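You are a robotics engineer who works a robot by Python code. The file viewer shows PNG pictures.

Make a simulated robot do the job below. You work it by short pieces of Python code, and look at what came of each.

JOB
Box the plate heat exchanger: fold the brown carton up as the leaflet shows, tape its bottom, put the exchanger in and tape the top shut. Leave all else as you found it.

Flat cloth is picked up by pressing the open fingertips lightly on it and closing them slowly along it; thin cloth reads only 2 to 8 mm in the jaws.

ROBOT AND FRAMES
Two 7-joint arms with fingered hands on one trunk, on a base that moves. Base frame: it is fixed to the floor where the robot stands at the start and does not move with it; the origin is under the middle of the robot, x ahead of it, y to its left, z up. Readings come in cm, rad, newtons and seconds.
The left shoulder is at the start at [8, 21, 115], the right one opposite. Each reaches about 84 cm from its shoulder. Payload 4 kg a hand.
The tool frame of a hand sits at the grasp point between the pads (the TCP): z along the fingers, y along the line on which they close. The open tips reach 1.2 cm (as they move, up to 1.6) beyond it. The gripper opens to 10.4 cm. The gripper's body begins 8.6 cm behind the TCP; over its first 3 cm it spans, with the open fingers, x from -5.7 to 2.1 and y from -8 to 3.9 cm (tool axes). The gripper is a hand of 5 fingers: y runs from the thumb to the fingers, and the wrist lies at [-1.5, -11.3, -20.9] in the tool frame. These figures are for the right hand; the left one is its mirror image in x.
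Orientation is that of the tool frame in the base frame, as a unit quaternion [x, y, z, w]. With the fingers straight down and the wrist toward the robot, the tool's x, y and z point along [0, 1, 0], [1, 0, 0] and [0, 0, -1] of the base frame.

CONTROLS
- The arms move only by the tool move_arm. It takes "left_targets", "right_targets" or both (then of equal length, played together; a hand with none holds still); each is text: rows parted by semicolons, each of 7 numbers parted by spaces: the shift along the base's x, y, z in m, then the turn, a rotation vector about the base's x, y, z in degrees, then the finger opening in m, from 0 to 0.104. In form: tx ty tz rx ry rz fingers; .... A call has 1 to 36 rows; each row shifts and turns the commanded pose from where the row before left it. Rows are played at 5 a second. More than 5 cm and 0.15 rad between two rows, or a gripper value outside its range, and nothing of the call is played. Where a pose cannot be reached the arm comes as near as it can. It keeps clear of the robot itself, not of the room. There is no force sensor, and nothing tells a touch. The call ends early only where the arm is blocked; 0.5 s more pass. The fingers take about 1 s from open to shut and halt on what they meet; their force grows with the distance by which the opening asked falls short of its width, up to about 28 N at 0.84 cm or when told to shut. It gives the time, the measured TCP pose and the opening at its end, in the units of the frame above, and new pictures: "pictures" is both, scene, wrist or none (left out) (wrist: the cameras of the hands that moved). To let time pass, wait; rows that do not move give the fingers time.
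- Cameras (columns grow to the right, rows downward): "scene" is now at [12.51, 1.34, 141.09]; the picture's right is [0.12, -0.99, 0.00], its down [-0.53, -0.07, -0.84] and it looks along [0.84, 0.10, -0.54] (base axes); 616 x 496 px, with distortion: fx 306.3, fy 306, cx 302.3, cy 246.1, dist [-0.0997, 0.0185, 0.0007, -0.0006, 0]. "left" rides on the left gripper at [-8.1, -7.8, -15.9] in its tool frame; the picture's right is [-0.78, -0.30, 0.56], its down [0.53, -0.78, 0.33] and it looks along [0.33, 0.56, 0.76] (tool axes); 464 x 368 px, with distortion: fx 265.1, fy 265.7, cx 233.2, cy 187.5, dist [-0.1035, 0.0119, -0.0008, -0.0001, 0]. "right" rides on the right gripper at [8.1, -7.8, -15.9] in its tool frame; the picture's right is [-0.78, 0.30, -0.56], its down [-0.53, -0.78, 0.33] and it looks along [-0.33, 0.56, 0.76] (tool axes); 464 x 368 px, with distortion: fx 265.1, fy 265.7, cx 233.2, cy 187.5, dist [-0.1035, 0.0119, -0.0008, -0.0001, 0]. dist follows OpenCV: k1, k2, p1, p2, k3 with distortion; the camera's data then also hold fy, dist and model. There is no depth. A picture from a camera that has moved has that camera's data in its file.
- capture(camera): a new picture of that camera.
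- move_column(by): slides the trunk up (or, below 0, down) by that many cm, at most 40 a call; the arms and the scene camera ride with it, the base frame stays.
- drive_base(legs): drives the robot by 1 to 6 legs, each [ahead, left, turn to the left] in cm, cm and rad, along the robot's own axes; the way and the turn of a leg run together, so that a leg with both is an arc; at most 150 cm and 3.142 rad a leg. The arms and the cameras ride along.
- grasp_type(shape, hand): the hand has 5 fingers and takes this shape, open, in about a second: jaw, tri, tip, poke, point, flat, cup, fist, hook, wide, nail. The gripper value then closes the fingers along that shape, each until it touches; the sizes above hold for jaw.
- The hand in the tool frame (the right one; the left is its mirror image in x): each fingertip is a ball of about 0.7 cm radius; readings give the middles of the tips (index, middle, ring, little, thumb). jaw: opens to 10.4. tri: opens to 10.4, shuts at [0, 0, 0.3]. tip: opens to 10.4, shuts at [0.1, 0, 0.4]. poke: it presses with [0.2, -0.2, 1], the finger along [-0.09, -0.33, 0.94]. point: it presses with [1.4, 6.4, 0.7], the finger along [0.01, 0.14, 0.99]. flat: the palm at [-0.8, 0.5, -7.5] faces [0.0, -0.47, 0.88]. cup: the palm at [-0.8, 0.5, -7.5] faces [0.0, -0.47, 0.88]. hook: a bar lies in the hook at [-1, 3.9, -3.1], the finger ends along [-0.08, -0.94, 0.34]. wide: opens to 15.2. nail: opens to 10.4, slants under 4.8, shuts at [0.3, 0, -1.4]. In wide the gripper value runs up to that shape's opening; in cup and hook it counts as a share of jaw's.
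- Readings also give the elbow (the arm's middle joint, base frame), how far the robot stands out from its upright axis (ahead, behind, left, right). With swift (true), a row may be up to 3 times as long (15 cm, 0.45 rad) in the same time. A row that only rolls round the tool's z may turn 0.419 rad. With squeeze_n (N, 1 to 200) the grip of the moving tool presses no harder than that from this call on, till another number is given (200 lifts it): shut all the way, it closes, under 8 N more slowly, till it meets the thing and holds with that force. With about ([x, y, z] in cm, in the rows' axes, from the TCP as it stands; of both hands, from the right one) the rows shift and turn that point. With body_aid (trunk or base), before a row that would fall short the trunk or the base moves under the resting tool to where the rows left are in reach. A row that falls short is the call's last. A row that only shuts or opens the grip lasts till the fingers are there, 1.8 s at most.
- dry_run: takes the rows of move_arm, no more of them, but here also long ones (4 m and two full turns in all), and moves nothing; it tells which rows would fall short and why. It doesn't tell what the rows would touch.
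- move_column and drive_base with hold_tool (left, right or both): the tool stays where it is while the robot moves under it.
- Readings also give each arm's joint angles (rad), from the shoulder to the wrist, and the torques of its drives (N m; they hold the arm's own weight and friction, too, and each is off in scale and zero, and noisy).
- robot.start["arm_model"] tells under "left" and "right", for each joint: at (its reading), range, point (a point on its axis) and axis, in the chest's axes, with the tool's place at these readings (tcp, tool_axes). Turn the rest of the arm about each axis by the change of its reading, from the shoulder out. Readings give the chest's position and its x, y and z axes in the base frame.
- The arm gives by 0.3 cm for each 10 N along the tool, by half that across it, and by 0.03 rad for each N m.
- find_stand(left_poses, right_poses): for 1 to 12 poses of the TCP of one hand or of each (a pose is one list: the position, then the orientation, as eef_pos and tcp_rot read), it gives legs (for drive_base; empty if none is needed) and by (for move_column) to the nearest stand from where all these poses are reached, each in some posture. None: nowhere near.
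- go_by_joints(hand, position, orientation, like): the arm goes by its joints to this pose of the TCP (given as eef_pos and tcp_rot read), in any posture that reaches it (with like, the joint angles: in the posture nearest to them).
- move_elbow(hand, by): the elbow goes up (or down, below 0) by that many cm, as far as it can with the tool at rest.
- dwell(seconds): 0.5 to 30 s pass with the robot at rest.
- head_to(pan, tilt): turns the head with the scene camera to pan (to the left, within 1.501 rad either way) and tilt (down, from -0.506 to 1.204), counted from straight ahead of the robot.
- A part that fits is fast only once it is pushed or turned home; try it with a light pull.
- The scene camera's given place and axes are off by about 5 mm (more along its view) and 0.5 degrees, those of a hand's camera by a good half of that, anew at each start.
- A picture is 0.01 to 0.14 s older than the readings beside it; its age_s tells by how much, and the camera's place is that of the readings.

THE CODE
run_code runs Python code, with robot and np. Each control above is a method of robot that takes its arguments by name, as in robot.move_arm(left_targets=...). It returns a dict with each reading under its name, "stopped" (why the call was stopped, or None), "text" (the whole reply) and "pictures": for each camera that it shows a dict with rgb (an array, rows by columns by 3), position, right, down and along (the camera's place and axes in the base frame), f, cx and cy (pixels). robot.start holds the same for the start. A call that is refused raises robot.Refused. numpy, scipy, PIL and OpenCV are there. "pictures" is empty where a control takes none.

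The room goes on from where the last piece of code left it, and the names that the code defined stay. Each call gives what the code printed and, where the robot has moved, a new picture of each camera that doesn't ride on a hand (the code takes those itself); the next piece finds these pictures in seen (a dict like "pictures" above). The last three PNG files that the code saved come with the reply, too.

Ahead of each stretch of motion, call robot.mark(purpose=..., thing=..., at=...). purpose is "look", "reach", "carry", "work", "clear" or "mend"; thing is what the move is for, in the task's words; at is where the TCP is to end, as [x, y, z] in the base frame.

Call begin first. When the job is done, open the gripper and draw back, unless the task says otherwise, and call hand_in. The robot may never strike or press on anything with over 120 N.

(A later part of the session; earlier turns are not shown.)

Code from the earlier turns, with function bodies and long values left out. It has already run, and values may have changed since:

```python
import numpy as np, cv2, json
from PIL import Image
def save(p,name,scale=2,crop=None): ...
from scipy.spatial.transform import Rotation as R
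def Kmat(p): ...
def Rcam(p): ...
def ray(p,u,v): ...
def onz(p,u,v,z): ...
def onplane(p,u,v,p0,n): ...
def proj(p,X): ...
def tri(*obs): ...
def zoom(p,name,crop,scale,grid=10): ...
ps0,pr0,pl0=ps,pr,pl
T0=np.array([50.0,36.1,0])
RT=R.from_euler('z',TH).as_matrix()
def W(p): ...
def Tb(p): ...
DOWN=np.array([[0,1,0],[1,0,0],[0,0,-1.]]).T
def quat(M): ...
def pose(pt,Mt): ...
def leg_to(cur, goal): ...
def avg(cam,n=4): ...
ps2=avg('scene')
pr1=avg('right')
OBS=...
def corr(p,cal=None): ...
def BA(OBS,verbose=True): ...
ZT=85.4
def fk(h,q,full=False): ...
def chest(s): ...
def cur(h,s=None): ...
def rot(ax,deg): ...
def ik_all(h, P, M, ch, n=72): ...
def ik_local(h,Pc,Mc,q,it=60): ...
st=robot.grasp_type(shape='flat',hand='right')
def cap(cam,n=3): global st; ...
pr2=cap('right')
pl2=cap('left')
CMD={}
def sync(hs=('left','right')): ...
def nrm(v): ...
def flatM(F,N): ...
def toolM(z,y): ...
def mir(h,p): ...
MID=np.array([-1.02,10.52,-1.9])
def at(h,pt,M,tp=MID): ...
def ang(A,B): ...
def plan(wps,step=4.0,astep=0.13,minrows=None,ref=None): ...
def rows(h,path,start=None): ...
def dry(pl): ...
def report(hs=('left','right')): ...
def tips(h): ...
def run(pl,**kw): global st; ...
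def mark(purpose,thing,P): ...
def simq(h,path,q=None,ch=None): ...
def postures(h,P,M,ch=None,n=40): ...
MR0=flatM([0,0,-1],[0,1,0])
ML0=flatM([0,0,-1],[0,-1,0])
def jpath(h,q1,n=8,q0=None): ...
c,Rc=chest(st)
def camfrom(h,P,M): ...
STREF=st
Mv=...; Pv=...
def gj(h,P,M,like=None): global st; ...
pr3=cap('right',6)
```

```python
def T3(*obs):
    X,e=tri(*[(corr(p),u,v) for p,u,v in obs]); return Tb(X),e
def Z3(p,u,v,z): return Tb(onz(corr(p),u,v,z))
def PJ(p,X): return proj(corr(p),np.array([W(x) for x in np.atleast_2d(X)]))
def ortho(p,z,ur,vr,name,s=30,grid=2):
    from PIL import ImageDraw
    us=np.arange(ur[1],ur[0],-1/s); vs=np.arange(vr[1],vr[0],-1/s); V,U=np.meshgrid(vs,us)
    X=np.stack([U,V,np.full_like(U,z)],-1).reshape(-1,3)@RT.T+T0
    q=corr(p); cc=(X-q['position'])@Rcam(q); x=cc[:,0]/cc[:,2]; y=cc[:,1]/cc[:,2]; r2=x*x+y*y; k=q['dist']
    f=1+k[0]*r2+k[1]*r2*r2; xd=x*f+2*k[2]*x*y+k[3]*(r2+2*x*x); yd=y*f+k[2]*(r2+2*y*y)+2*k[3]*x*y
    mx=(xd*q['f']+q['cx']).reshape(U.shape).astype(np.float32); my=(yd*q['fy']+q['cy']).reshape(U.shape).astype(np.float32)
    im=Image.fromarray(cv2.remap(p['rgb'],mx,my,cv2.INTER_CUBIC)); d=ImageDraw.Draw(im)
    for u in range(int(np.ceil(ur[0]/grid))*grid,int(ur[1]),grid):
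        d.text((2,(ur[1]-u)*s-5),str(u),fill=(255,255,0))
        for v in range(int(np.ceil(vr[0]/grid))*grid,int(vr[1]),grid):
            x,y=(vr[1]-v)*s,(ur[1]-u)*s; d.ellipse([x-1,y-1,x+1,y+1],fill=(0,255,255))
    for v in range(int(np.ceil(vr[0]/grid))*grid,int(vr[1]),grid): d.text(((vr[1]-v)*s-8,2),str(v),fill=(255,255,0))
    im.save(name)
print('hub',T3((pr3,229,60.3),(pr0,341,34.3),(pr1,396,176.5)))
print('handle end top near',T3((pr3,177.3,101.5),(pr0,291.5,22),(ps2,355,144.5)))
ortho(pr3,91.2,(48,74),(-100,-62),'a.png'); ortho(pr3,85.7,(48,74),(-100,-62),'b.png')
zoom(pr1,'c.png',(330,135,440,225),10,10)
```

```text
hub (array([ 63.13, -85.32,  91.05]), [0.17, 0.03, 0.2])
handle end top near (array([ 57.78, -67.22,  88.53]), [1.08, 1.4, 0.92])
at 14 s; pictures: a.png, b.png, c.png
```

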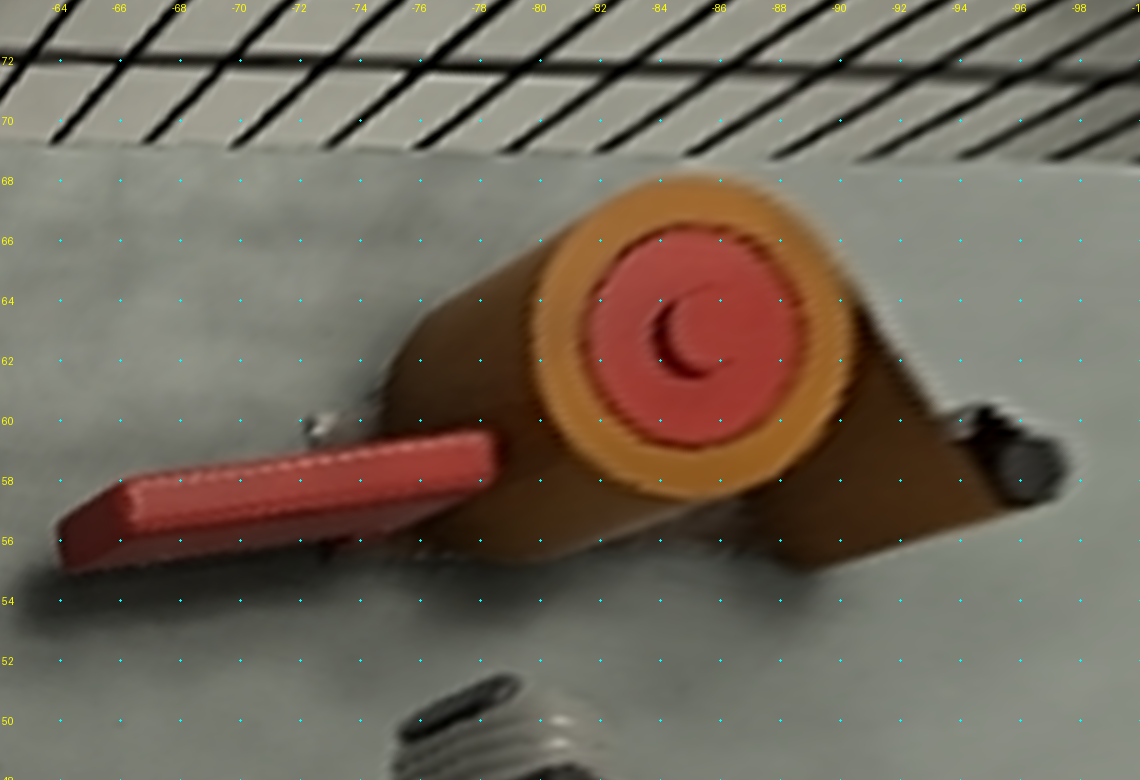

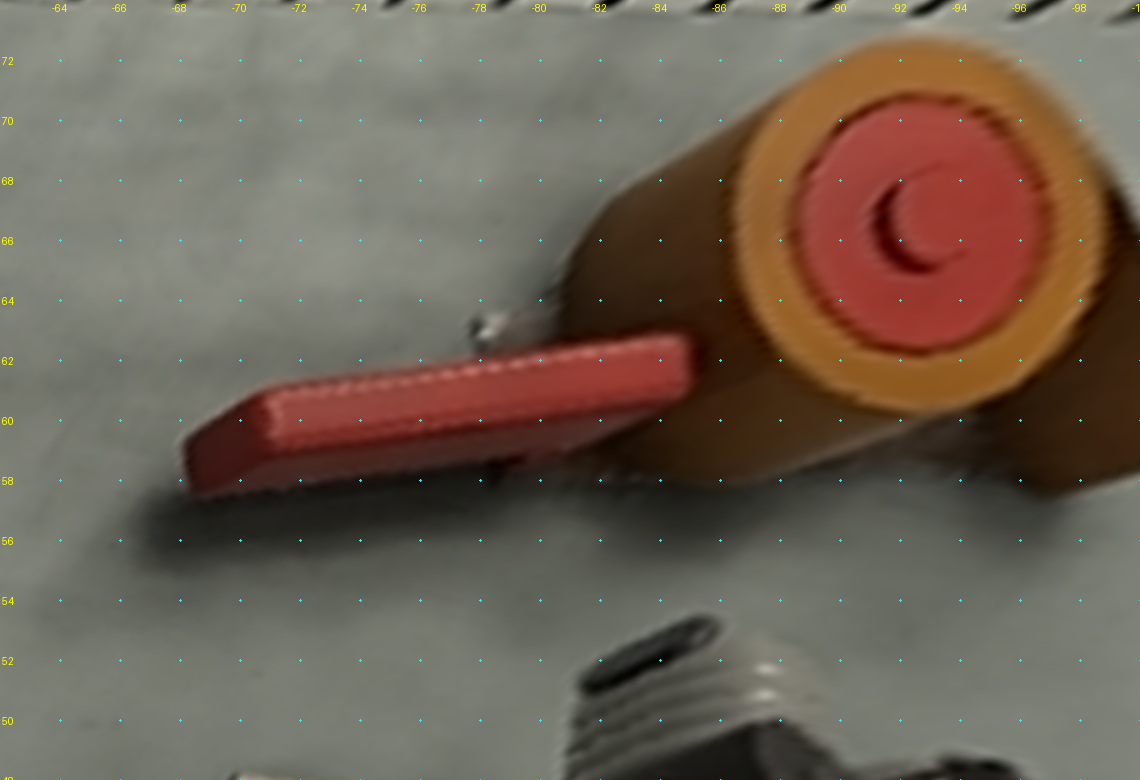

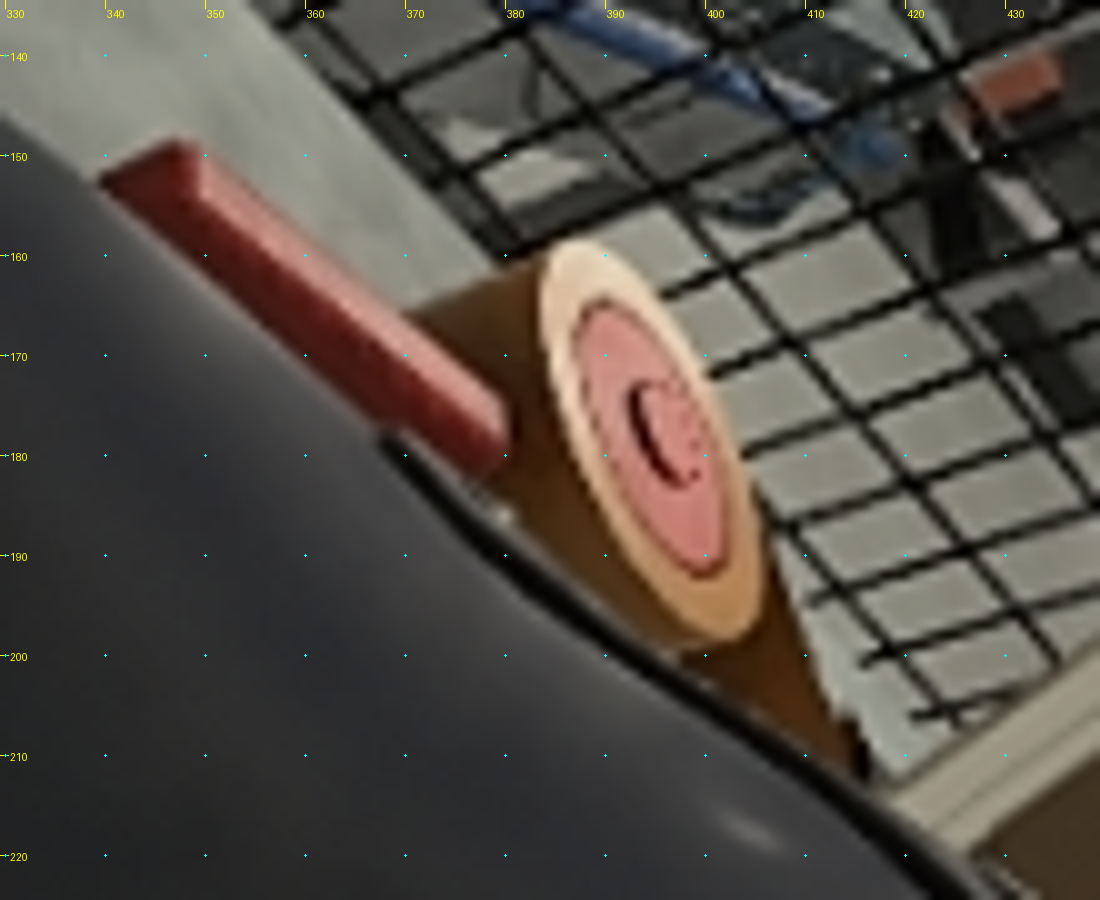

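```python
FT=np.array([[1.1,9.62,-2.45],[-1.02,10.52,-1.9],[-3.28,9.75,-2.35],[-5.4,7.37,-3.4],[4.1,5.7,-4.7]])
def handpts(h,shape='flat'):
    S=[]
    if shape=='flat':
        for t in FT[:4]:
            k=np.array([t[0]*0.9,2.8,-7.0])
            for a in np.linspace(0,1,5): S.append([*(t+(k-t)*a),0.75+0.25*a])
        for a in np.linspace(0,1,5): S.append([*(FT[4]+(np.array([2.5,-2.5,-9.5])-FT[4])*a),0.8+0.7*a])
    for x in (-4,-1.7,0.6):
        for y,z in ((2,-8.3),(-0.8,-10),(-3.5,-11.8)): S.append([x,y,z,1.8])
    for a in np.linspace(0,1,4): S.append([*(np.array([-1.5,-6,-14])*(1-a)+np.array([-1.5,-11.3,-20.9])*a),4.2+0.8*a])
    S.append([8.1,-7.8,-15.9,2.3]); S.append([4.5,-8,-16.5,1.2])
    S=np.array(S)
    if h=='left': S[:,0]*=-1
    return S
def quadd(X,a,b,c):
    a,b,c=map(np.array,(a,b,c)); e1=b-a; e2=c-a
    s=np.clip((X-a)@e1/(e1@e1),0,1); t=np.clip((X-a)@e2/(e2@e2),0,1)
    return np.linalg.norm(X-(a+s[:,None]*e1+t[:,None]*e2),axis=1)
def boxd(X,c,half,M=np.eye(3)):
    d=np.abs((X-np.array(c))@M)-np.array(half); return np.linalg.norm(np.maximum(d,0),axis=1)+np.minimum(d.max(1),0)
OBST={'leaflet':lambda X:np.minimum(quadd(X,[29.8,-67.6,85.4],[24.2,-109.7,85.4],[43.7,-69.4,112.4]),quadd(X,[29.8,-67.6,85.6],[24.2,-109.7,85.6],[49,-70.3,85.6])),
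      'exch':lambda X:boxd(X,[23.05,-10.95,87.6],[9.6,3.7,2.3],rot('z',-6.7)),
      'table':lambda X:boxd(X,[38.5,-70,ZT-1.2],[38.5,70,1.2])}
def clear(pl,shape='flat',extra=None,obst=None):
    for h in pl:
        S=handpts(h,shape if isinstance(shape,str) else shape[h])
        if extra and h in extra: S=np.r_[S,extra[h]]
        out={}
        for n,f in (obst or OBST).items():
            d=np.array([f(p+S[:,:3]@m.T)-S[:,3] for p,m,*g in pl[h]]); i,j=np.unravel_index(d.argmin(),d.shape)
            out[n]=(round(float(d.min()),1),int(i),S[j,:3].round(0).tolist())
        print(h,out)
w={'right':[at('right',[26,-60,102],rot('z',8)@MR0),at('right',[25.3,-65.2,88],MR0)],'left':[at('left',[23,-18,103],rot('z',-8)@ML0),at('left',[25.3,-21,88],ML0)]}
p=plan(w,step=[4,3]); clear(p); dry(p)
for h in p:
    for q,e,el,wr in simq(h,p[h])[::4]: print(h,q,round(e,2),el,wr)
```

```text
right {'leaflet': (3.3, 19, [4.0, 6.0, -5.0]), 'exch': (40.8, 0, [2.0, -2.0, -10.0]), 'table': (1.8, 19, [-1.0, 11.0, -2.0])}
left {'leaflet': (46.1, 19, [-1.0, 10.0, -2.0]), 'exch': (4.8, 19, [-1.0, 8.0, -4.0]), 'table': (1.8, 19, [1.0, 11.0, -2.0])}
dry [20, 20] every row is in reach
left fingertips at the last pose, as now bent (base frame): [[83.1, 26.3, 89.1], [81.0, 25.6, 88.0], [78.9, 24.8, 88.9], [76.9, 23.8, 91.5], [85.7, 27.5, 93.6]]
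right fingertips at the last pose, as now bent (base frame): [[99.1, -14.9, 89.1], [96.9, -15.7, 87.9], [94.9, -16.6, 88.9], [92.8, -17.4, 91.5], [101.8, -14.0, 93.7]]
right [ 0.03  1.39 -1.28  1.    0.71 -1.91  1.87] 0.0 [ 12.51 -65.34 126.91] [ 28.58 -40.39 131.79]
right [ 0.22  1.29 -1.11  1.24  0.86 -1.96  1.98] 0.0 [ 10.69 -70.51 123.57] [ 27.11 -47.51 133.84]
right [ 0.4   1.15 -0.95  1.38  1.   -1.96  2.02] 0.0 [  7.39 -74.44 119.41] [ 26.31 -55.87 133.6 ]
right [ 0.54  1.   -0.82  1.4   1.15 -1.93  1.99] 0.0 [  3.59 -76.51 115.58] [ 26.29 -64.44 131.17]
right [ 0.65  0.87 -0.83  1.39  1.1  -1.85  1.92] 0.0 [ -0.16 -77.13 112.35] [ 25.54 -68.77 125.53]
left [ 1.26  1.32 -0.6   1.83  1.27 -2.01  0.34] 0.0 [ -9.83   6.95 123.84] [  4.61  -1.09 148.96]
left [ 1.09  1.43 -0.85  1.77  1.38 -2.    1.04] 0.0 [ -5.15   6.21 127.34] [ 12.08  -8.2  147.33]
left [ 0.92  1.33 -0.97  1.65  1.41 -1.99  1.54] 0.0 [ -1.12   3.22 124.49] [ 18.41 -11.58 141.91]
left [ 0.83  1.13 -1.01  1.51  1.41 -1.9   1.89] 0.0 [ -0.68   0.3  119.17] [ 22.73 -11.84 133.62]
left [ 0.8   0.96 -1.1   1.42  1.29 -1.71  1.95] 0.0 [ -1.9   -2.06 114.95] [ 24.19 -13.42 124.67]
at 14 s; pictures: scene
```

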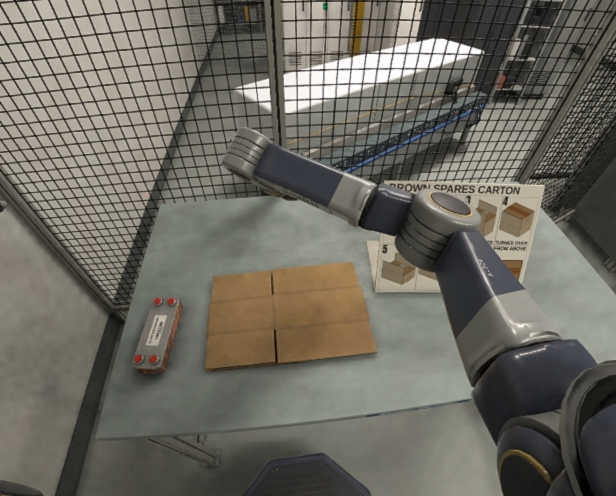

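```python
mark('reach','brown carton',p['right'][-1][0])
run(p)
pr4=cap('right'); pl4=cap('left'); ps4=cap('scene')
print(tips('left'),tips('right'))
save(pr4,'r.png',2); save(pl4,'l.png',2)
```

```text
right tcp [ 26.32 -58.54  96.46] err [-0.    0.03  0.08] rot [ 0.02 -0.18  0.12] w 0.0 elbow [ -4.02 -80.93 112.78] q [0.876, 0.859, -1.208, 1.297, 1.206, -1.534, 1.834]
left tcp [ 26.19 -27.87  96.44] err [-0.13 -0.24  0.06] rot [ 0.3   0.18 -0.45] w 0.0 elbow [ -1.75   0.05 117.7 ] q [0.84, 1.051, -1.506, 1.307, 1.45, -1.316, 1.96]
[[ 27.4  -21.11  89.18]
 [ 25.17 -21.1   88.08]
 [ 22.9  -21.03  88.96]
 [ 20.85 -21.27  91.58]
 [ 30.24 -20.99  93.63]] [[ 27.56 -65.22  89.04]
 [ 25.32 -65.24  88.05]
 [ 23.08 -65.29  88.84]
 [ 20.84 -65.18  91.55]
 [ 30.46 -65.32  93.7 ]]
at 20 s; pictures: scene, r.png, l.png
```

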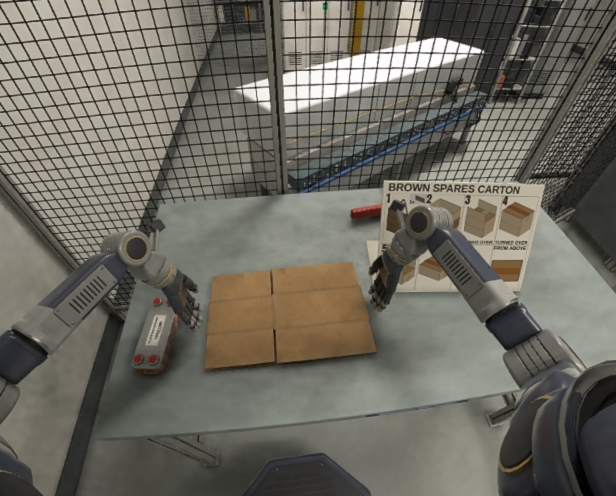

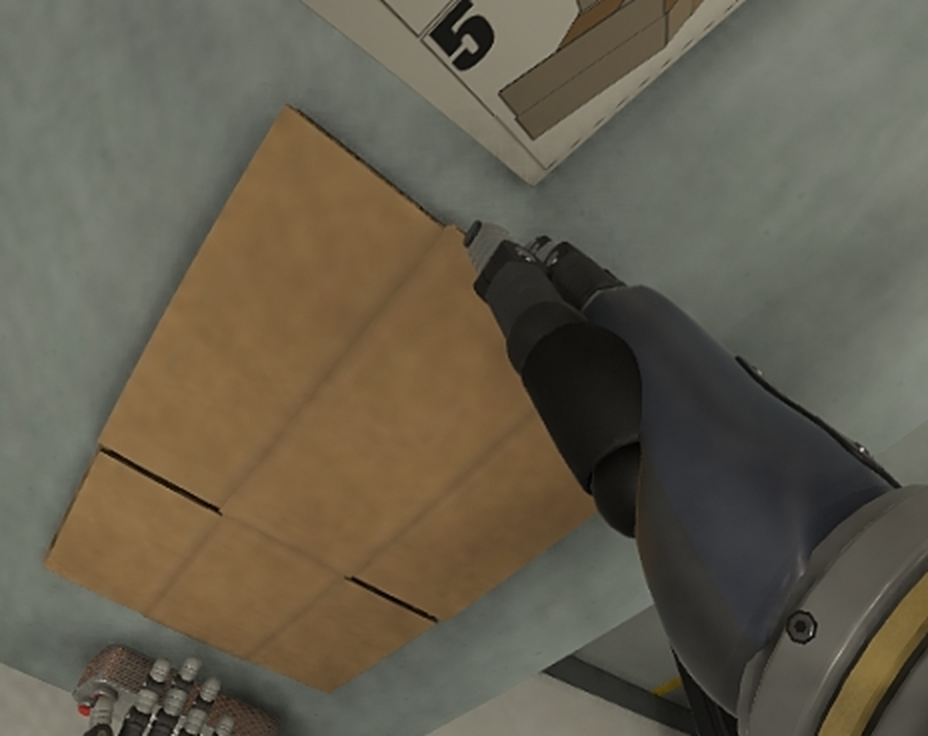

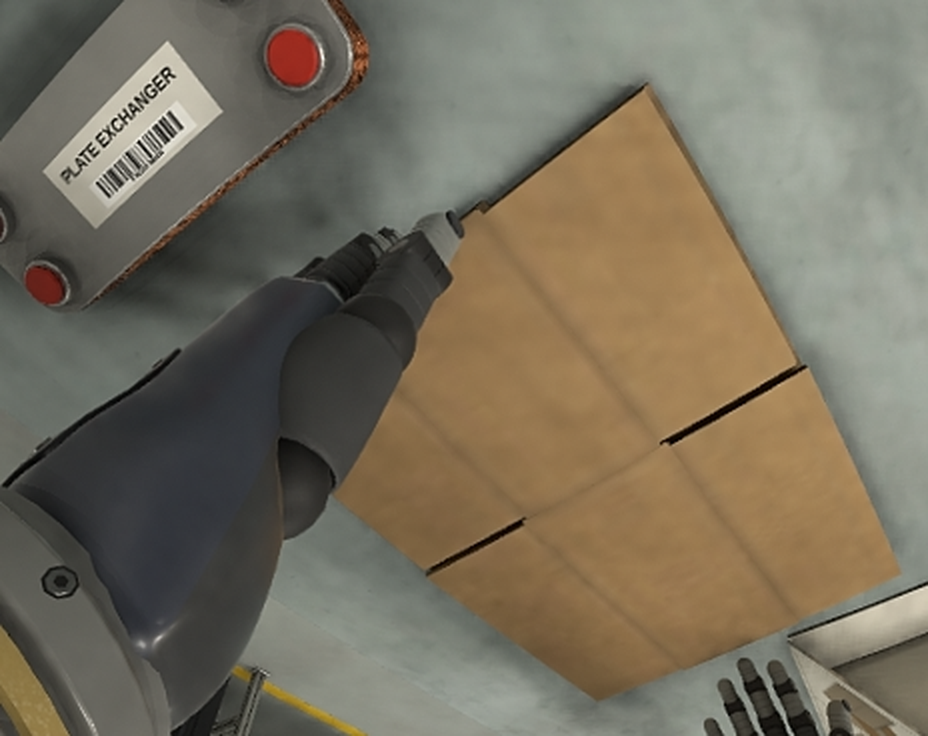

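```python
OBS['fl']+=[(pl4,323,42.5),(pr4,23.5,282.5)]
OBS['sn']+=[(pl4,262.3,260),(pr4,172.5,288.3)]
OBS['sf']+=[(pl4,331,221.3),(pr4,110.5,256)]
OBS['fr']+=[(pl4,450,286.7),(pr4,143.3,52)]
OBS['nr']+=[(pl4,298,349.7)]
OBS['nl']+=[(pr4,165.5,346)]
OBS['cfl']+=[(pl4,239.5,104.5)]
OBS['cfr']+=[(pr4,224.5,112)]
OBS['sfr']+=[(pl4,402.7,183),(pr4,49,222.3)]
OBS['lbl']+=[(pr4,267.5,92),(pl4,394,317.5)]
OBS['c2']+=[(pl4,146.5,28)]
OBS['c4']+=[(pl4,21,141.5)]
PX=BA(OBS)
zoom(pl4,'l.png',(340,300,464,368),9,10); zoom(pr4,'r.png',(20,300,150,368),9,10)
print(PJ(pl4,tips('right')),PJ(pr4,tips('left')))
```

```text
scene [ 0.1  -0.1  -0.32] [0.15 0.05 0.46]
left [ 0.2  -0.02  0.16] [-0.04 -0.25  0.06]
right [-0.41 -0.24 -0.34] [-0.08  0.38  0.26]
nl [ 12.92 -22.77  86.61] [0.3, 0.8, 0.4, 0.2, 0.2, 0.5, 0.3]
nlb [ 12.53 -22.72  85.96] [0.2, 0.2, 0.3, 0.6, 0.2]
fl [ 39.56 -22.97  86.35] [0.6, 0.6, 1.0, 0.8, 0.3, 0.4, 0.2, 1.3]
cfl [ 30.96 -22.59  86.51] [0.4, 0.3, 0.8, 0.4, 0.4]
cnl [ 21.53 -22.41  86.36] [0.6, 0.9, 0.3, 0.3]
sn [ 21.12 -39.35  87.07] [0.9, 0.9, 0.1, 0.2, 0.6, 1.8]
sf [ 30.97 -39.47  87.05] [0.0, 0.3, 0.6, 0.6, 0.8]
snl [ 12.86 -39.03  87.13] [0.3, 0.1, 0.0, 0.5]
snr [ 12.5  -39.59  87.07] [0.2, 0.3, 0.1]
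sfr [ 39.53 -39.85  87.13] [0.9, 0.6, 0.4, 0.8]
fr [ 39.42 -63.23  87.13] [0.5, 0.3, 0.5, 0.2]
cnr [ 20.67 -63.21  87.07] [0.8, 0.5, 0.2]
cfr [ 31.02 -63.39  86.97] [1.2, 0.5, 0.4]
nr [ 12.24 -62.85  87.15] [0.2, 0.3, 0.2]
c1 [ 30.64 -10.04  90.01] [0.5, 0.4, 0.6, 1.0]
c2 [ 29.98 -13.65  90.2 ] [0.3, 0.3, 1.2, 0.8, 0.1]
c3 [15.39 -8.24 90.11] [0.7, 0.5, 0.3, 0.4]
c4 [ 14.91 -11.79  90.17] [0.5, 0.6, 0.4, 0.6, 0.2]
tnl [ 0.1   0.03 85.49] [0.3, 0.6, 0.5, 0.7, 0.5]
lbl [ 29.08 -67.12  86.13] [0.7, 0.2, 0.3, 1.2, 1.8]
lbr [  23.51 -108.62   86.34] [0.5, 1.1, 0.4]
ltl [ 43.37 -68.91 112.38] [0.2, 0.3, 0.5]
ltr [  36.55 -108.62  112.96] [0.3, 0.2]
lbase [ 48.5  -69.98  85.54] [0.1, 0.3, 0.4]
[[388.08 334.02]
 [373.05 333.57]
 [362.49 343.06]
 [355.19 363.49]
 [419.62 355.83]] [[ 82.07 334.53]
 [ 97.06 333.47]
 [107.39 343.37]
 [114.12 362.37]
 [ 52.27 354.98]]
at 20 s; pictures: l.png, r.png
```

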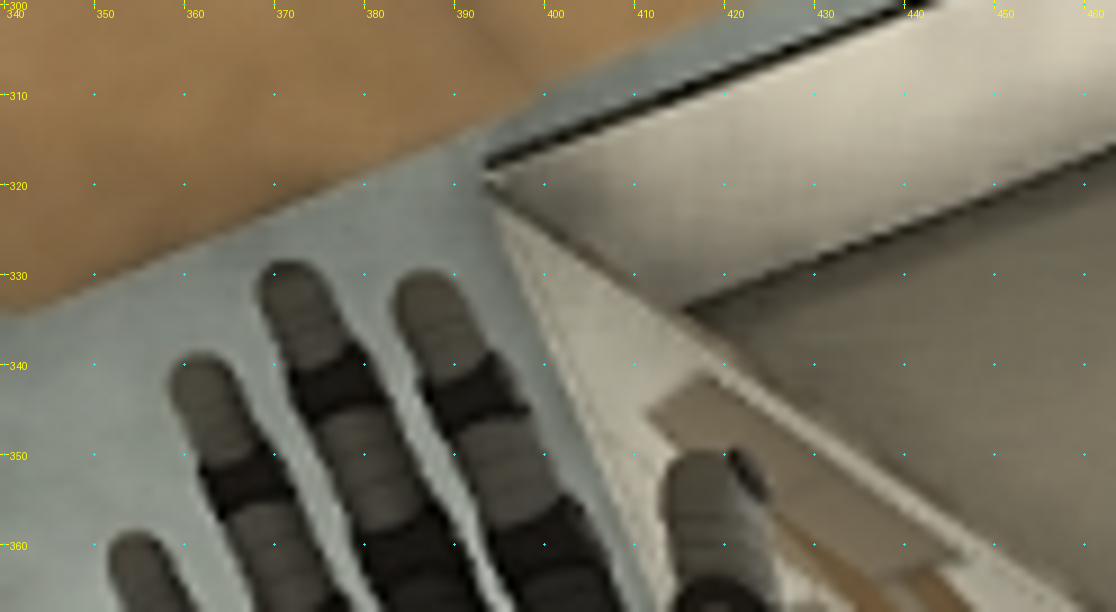

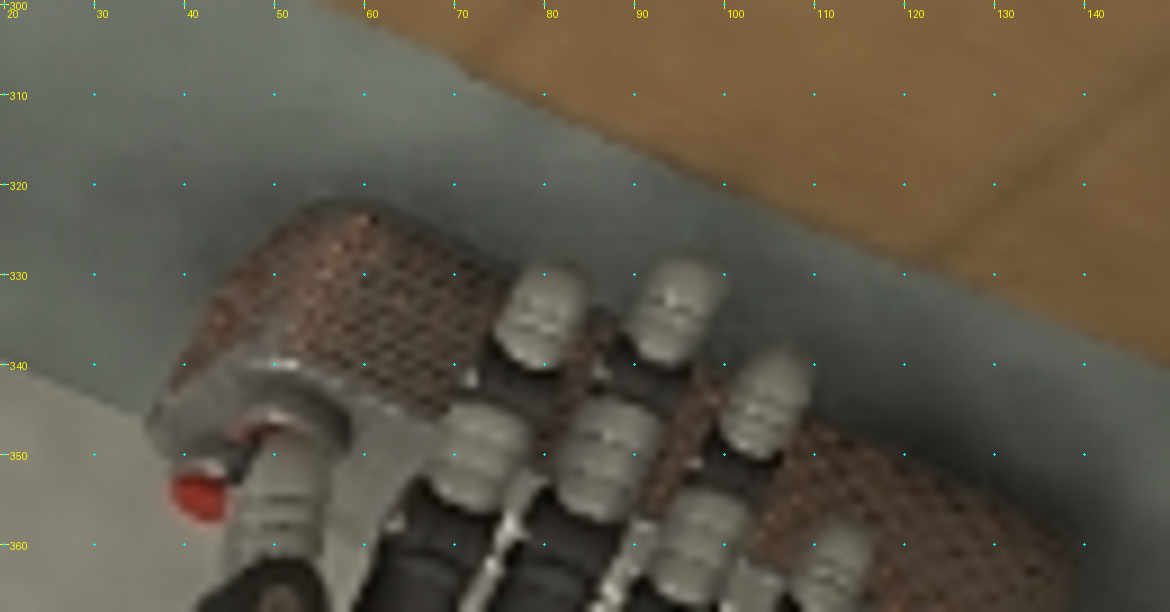

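```python
ZT=85.55
w={'right':[at('right',[26,-65.0,86.55],MR0),at('right',[26,-63.7,86.6],MR0)],'left':[at('left',[26.1,-20.9,86.2],ML0),at('left',[26.1,-21.85,86.2],ML0)]}
p=plan(w,step=[0.8,0.5]); clear(p)
mark('work','brown carton',p['right'][-1][0])
run(p)
def look(cams=('right','left','scene'),n=2):
    out={}
    for c in cams:
        out[c]=cap(c,n); save(out[c],c[0]+'.png',2)
    return out
v=look(('right','left'))
print(tips('left'),tips('right')); print(st['left_fingertips'],st['right_fingertips'])
```

```text
right {'leaflet': (2.6, 2, [4.0, 6.0, -5.0]), 'exch': (47.4, 5, [4.0, 6.0, -5.0]), 'table': (0.2, 2, [-1.0, 11.0, -2.0])}
left {'leaflet': (45.1, 5, [-1.0, 10.0, -2.0]), 'exch': (4.4, 2, [-1.0, 6.0, -5.0]), 'table': (-0.1, 2, [1.0, 11.0, -2.0])}
right tcp [ 27.   -57.22  95.12] err [-0.02 -0.15  0.14] rot [-0.78 -0.25  0.27] w 0.0 elbow [ -3.03 -79.75 112.29] q [0.813, 0.848, -1.206, 1.248, 1.182, -1.494, 1.843]
left tcp [ 26.92 -28.34  94.92] err [-0.2   0.14  0.34] rot [2.13 0.2  0.15] w 0.0 elbow [ -0.36  -0.87 117.83] q [0.784, 1.042, -1.508, 1.25, 1.415, -1.295, 1.974]
[[ 28.06 -21.34  87.88]
 [ 25.59 -20.99  86.72]
 [ 23.56 -21.3   87.66]
 [ 21.43 -21.71  90.27]
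 [ 30.89 -21.33  92.33]] [[ 28.26 -63.99  87.8 ]
 [ 25.92 -64.24  86.76]
 [ 23.78 -64.08  87.59]
 [ 21.54 -63.93  90.29]
 [ 31.16 -64.02  92.46]]
[[-1.18, 9.6, -2.5], [1.28, 10.79, -2.22], [3.32, 9.83, -2.43], [5.46, 7.38, -3.39], [-4.0, 5.75, -4.75]] [[1.2, 9.69, -2.4], [-1.15, 10.7, -2.11], [-3.28, 9.89, -2.37], [-5.51, 7.44, -3.54], [4.12, 5.64, -4.68]]
at 21 s; pictures: scene, r.png, l.png
```

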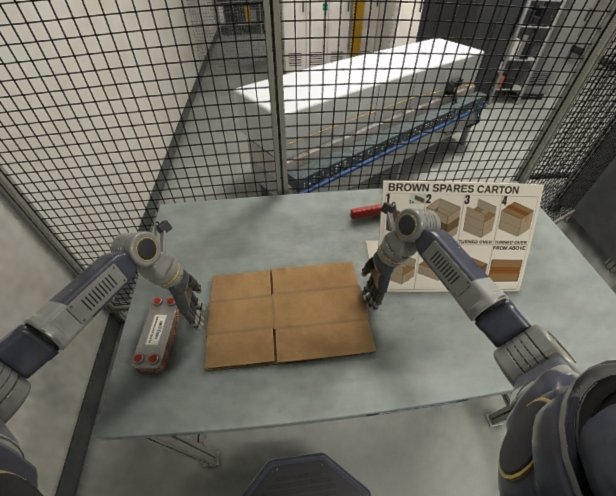

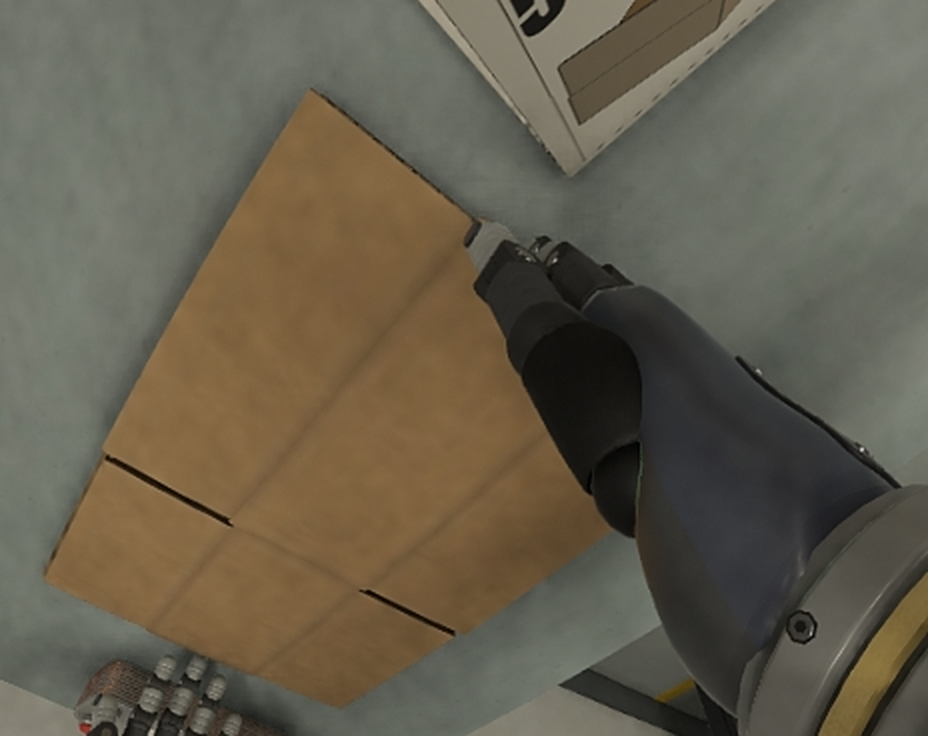

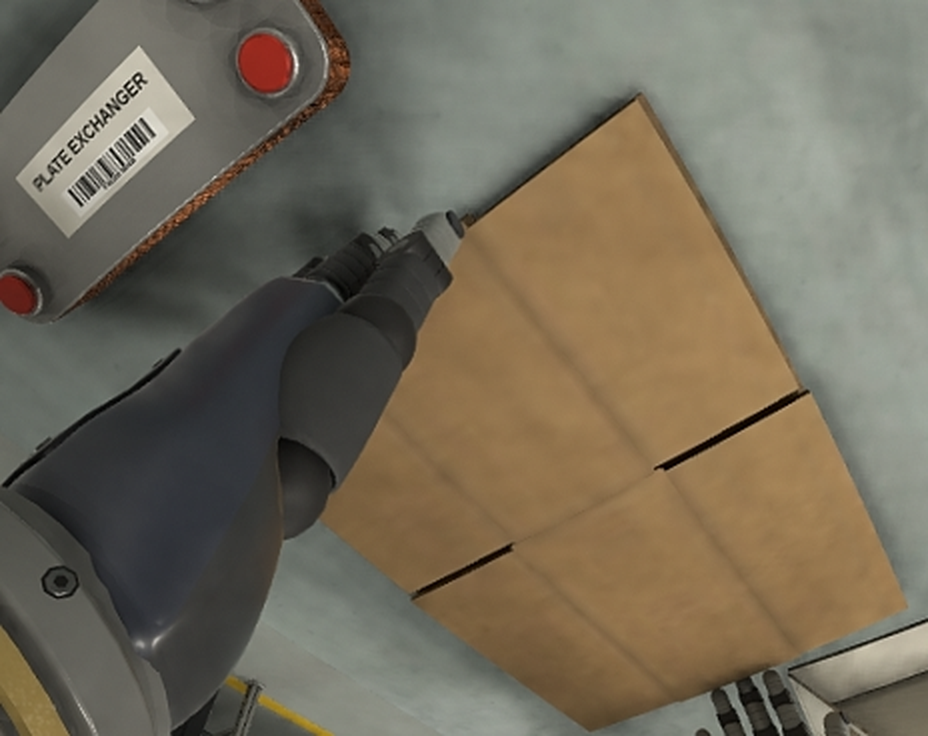

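```python
ZT=86.0
w={'right':[at('right',[26,-63.7,86.85],MR0),at('right',[26,-63.2,88.2],MR0),at('right',[26,-62.6,90.5],MR0)],
   'left':[at('left',[26.1,-22.0,86.74],ML0),at('left',[26.1,-22.3,86.74],ML0),at('left',[26.1,-22.5,86.78],ML0)]}
p=plan(w,step=[0.3,0.6,0.8])
run(p)
v=look(('right','left'))
print(tips('left'),tips('right')); print(st['left_fingertips'],st['right_fingertips'])
```

```text
right tcp [ 27.04 -56.12  98.92] err [ 0.02 -0.15  0.04] rot [-0.5  -0.18  0.07] w 0.0 elbow [ -2.41 -79.87 113.12] q [0.798, 0.888, -1.164, 1.332, 1.204, -1.569, 1.932]
left tcp [ 26.97 -28.99  95.14] err [-0.15  0.14 -0.02] rot [ 0.71  0.12 -0.2 ] w 0.0 elbow [ -0.86  -0.78 117.1 ] q [0.787, 1.03, -1.497, 1.262, 1.422, -1.292, 1.969]
[[ 28.16 -22.18  87.93]
 [ 25.93 -21.33  86.76]
 [ 23.66 -22.11  87.71]
 [ 21.47 -22.15  90.26]
 [ 30.99 -22.07  92.38]] [[ 28.28 -62.86  91.57]
 [ 25.97 -63.09  90.47]
 [ 23.8  -62.94  91.36]
 [ 21.56 -62.8   94.07]
 [ 31.18 -62.92  96.22]]
[[-1.18, 9.6, -2.5], [1.05, 11.03, -2.67], [3.32, 9.83, -2.43], [5.52, 7.57, -3.62], [-4.0, 5.75, -4.75]] [[1.2, 9.69, -2.4], [-1.11, 10.75, -2.07], [-3.28, 9.89, -2.37], [-5.51, 7.44, -3.54], [4.12, 5.64, -4.68]]
at 23 s; pictures: scene, r.png, l.png
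```

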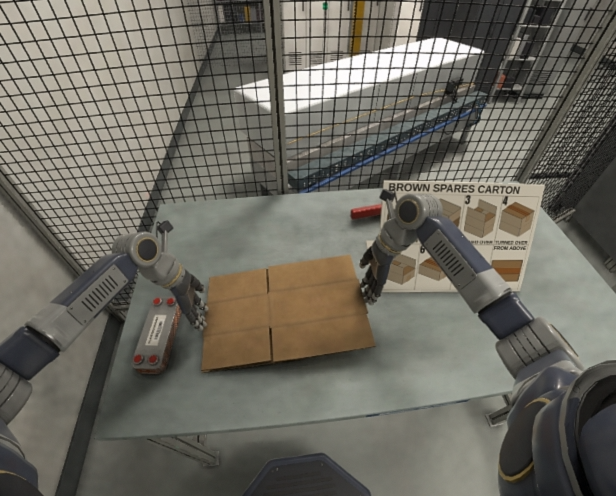

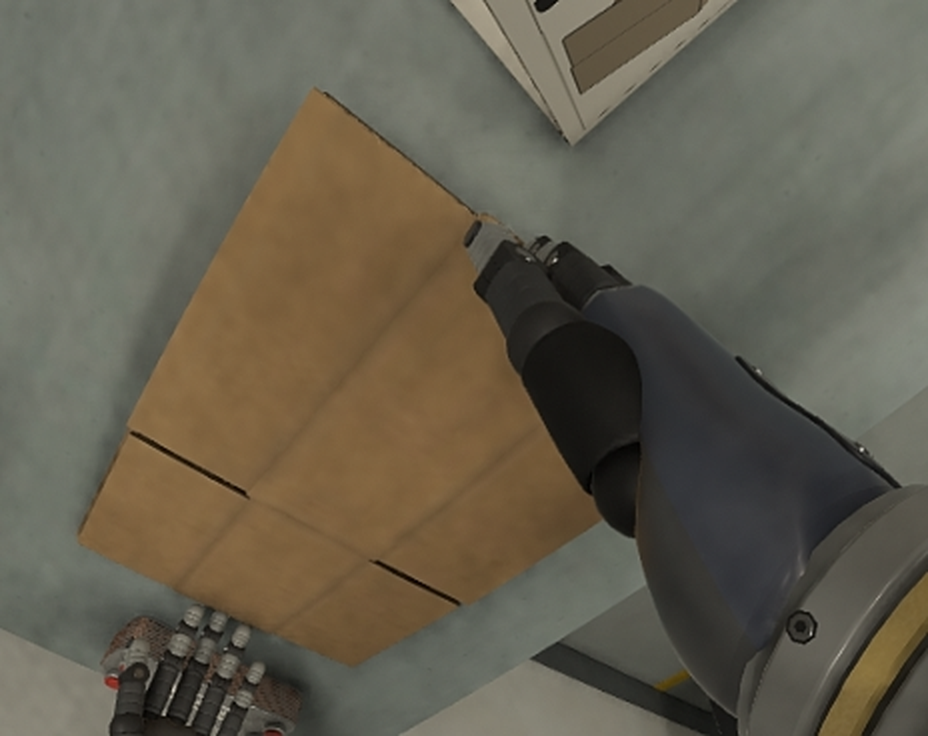

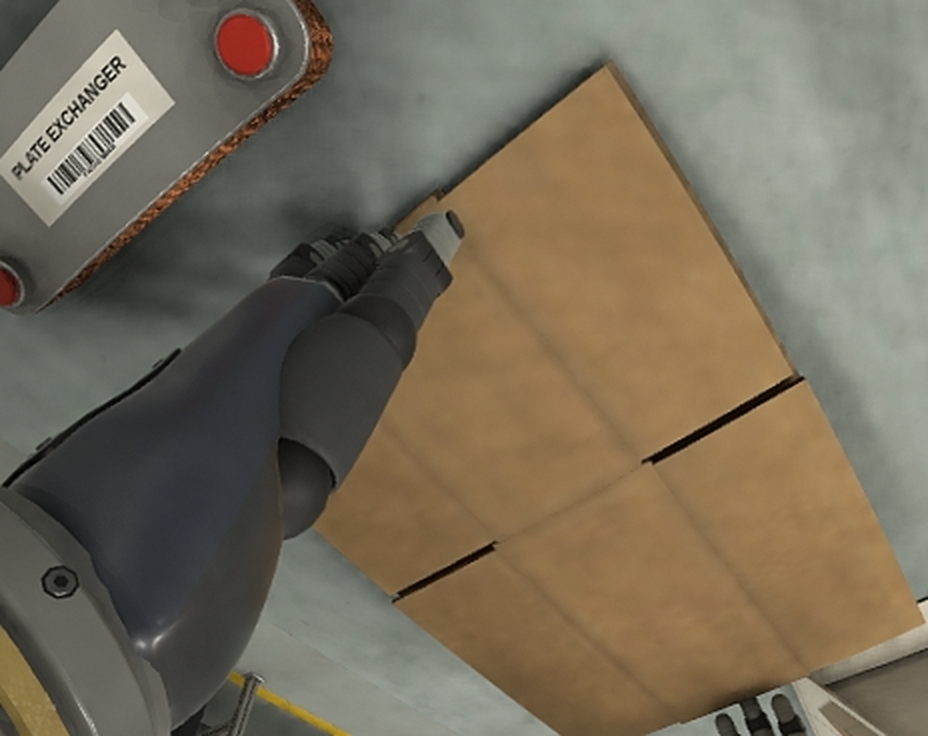

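```python
pr5,pl5=v['right'],v['left']; ps5=cap('scene',4)
print('sf',T3((pl5,322,231),(pr5,124,247.5)))
print('sn',T3((pl5,248,272),(pr5,185.5,280)))
print('sfr',T3((pl5,402,189),(pr5,64.5,215)))
print('fr',T3((pl5,462.5,310.5),(pr5,157.5,44.5)))
print('fl',T3((pl5,304,31.5),(pr5,40,270.5)))
zoom(ps5,'s.png',(180,240,400,390),5.5,10); zoom(pr5,'r.png',(30,250,200,368),7,10); zoom(pl5,'l.png',(330,290,464,368),8,10)
```

```text
sf (array([ 30.93, -38.47,  88.56]), [0.15, 0.15])
sn (array([ 21.22, -38.42,  88.69]), [0.08, 0.08])
sfr (array([ 39.38, -38.76,  88.74]), [0.01, 0.01])
fr (array([ 39.49, -62.02,  90.52]), [0.04, 0.04])
fl (array([ 39.2 , -22.21,  86.45]), [0.05, 0.05])
at 23 s; pictures: s.png, r.png, l.png
```

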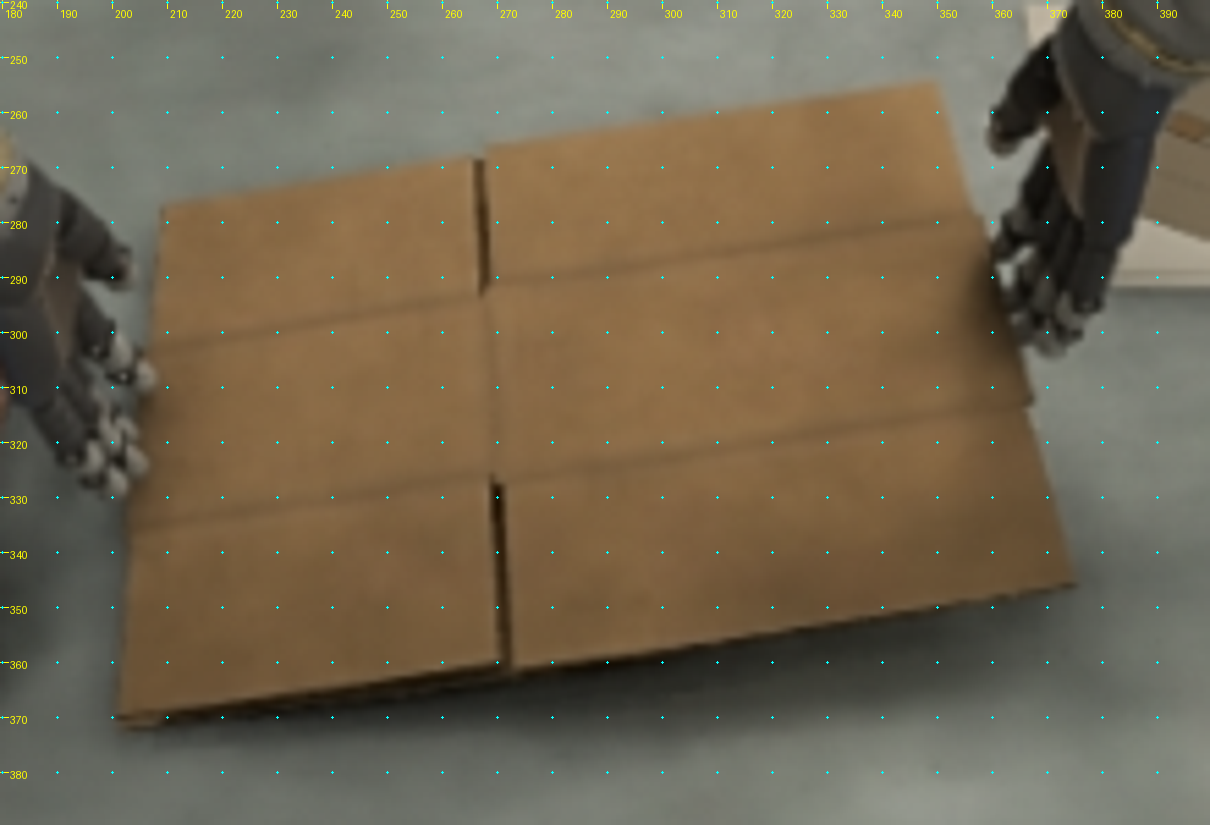

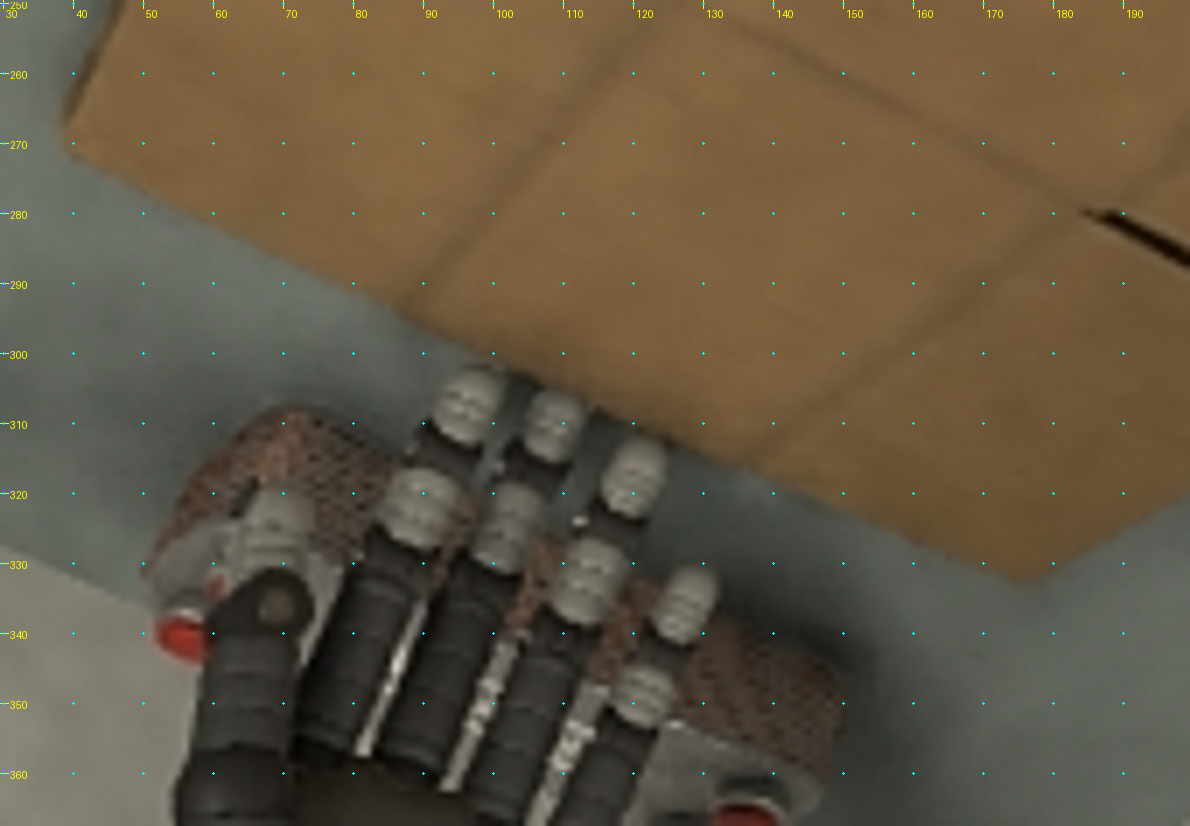

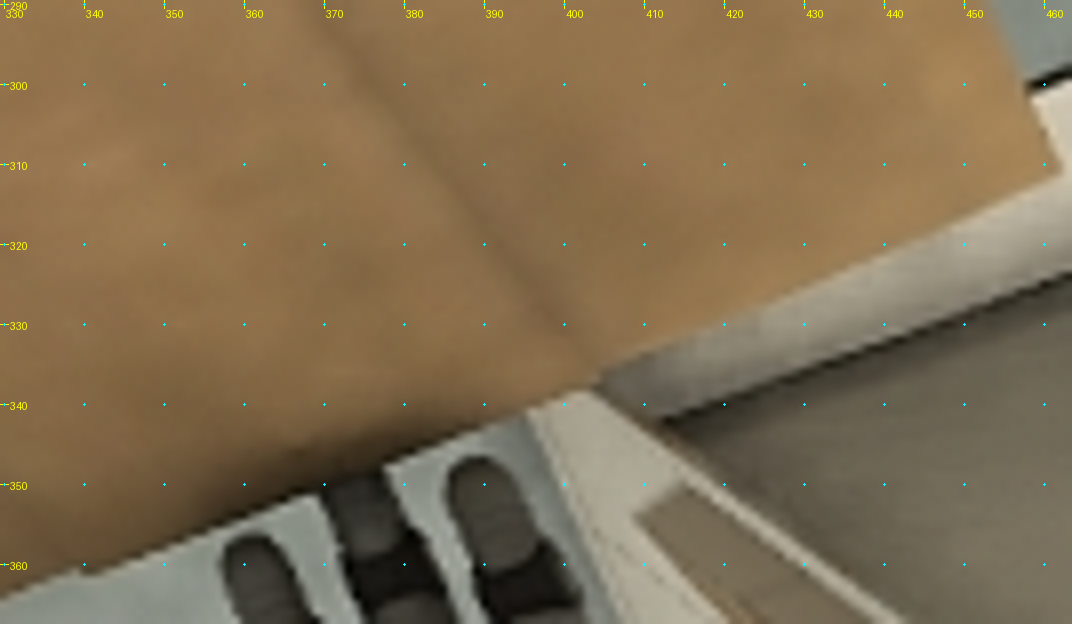

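```python
def fdef(h): 
    d=np.array(st[h+'_fingertips'])-np.array([mir(h,t) for t in FT]); return np.c_[d[:,0],d[:,1:]@[0.882,0.471],d[:,1:]@[-0.471,0.882]].round(2).tolist()
w={'right':[at('right',[26,-61.8,90.8],MR0)],'left':[at('left',[26.1,-22.5,86.85],ML0)]}
p=plan(w,step=0.3); run(p)
v=look(('right','left'))
print(tips('left')[1],tips('right')[1]); print(fdef('left'),fdef('right'))
print(st['left_joint torques'],st['right_joint torques'])
```

```text
right tcp [ 26.99 -55.48  99.16] err [-0.03 -0.31 -0.02] rot [-1.17 -0.12  0.17] w 0.0 elbow [ -1.95 -80.   113.45] q [0.778, 0.894, -1.161, 1.339, 1.196, -1.573, 1.957]
left tcp [ 27.1  -28.6   95.23] err [-0.02  0.53 -0.  ] rot [ 1.48  0.04 -0.1 ] w 0.0 elbow [ -0.68  -0.83 117.4 ] q [0.787, 1.037, -1.499, 1.264, 1.417, -1.299, 1.974]
[ 26.06 -21.23  86.84] [ 25.98 -62.92  90.89]
[[-0.08, -0.04, -0.03], [0.03, 0.2, -0.52], [0.04, 0.03, -0.11], [0.12, 0.07, -0.29], [0.1, 0.02, -0.07]] [[0.1, 0.09, 0.01], [-0.03, 0.03, -0.64], [0.0, 0.11, -0.08], [-0.11, -0.0, -0.16], [0.02, -0.04, 0.05]]
[-3.43, 10.34, 2.51, 6.24, 2.14, 0.99, 0.04] [-3.31, 9.68, 4.17, 5.92, 1.89, 0.84, 0.06]
at 25 s; pictures: scene, r.png, l.png
```

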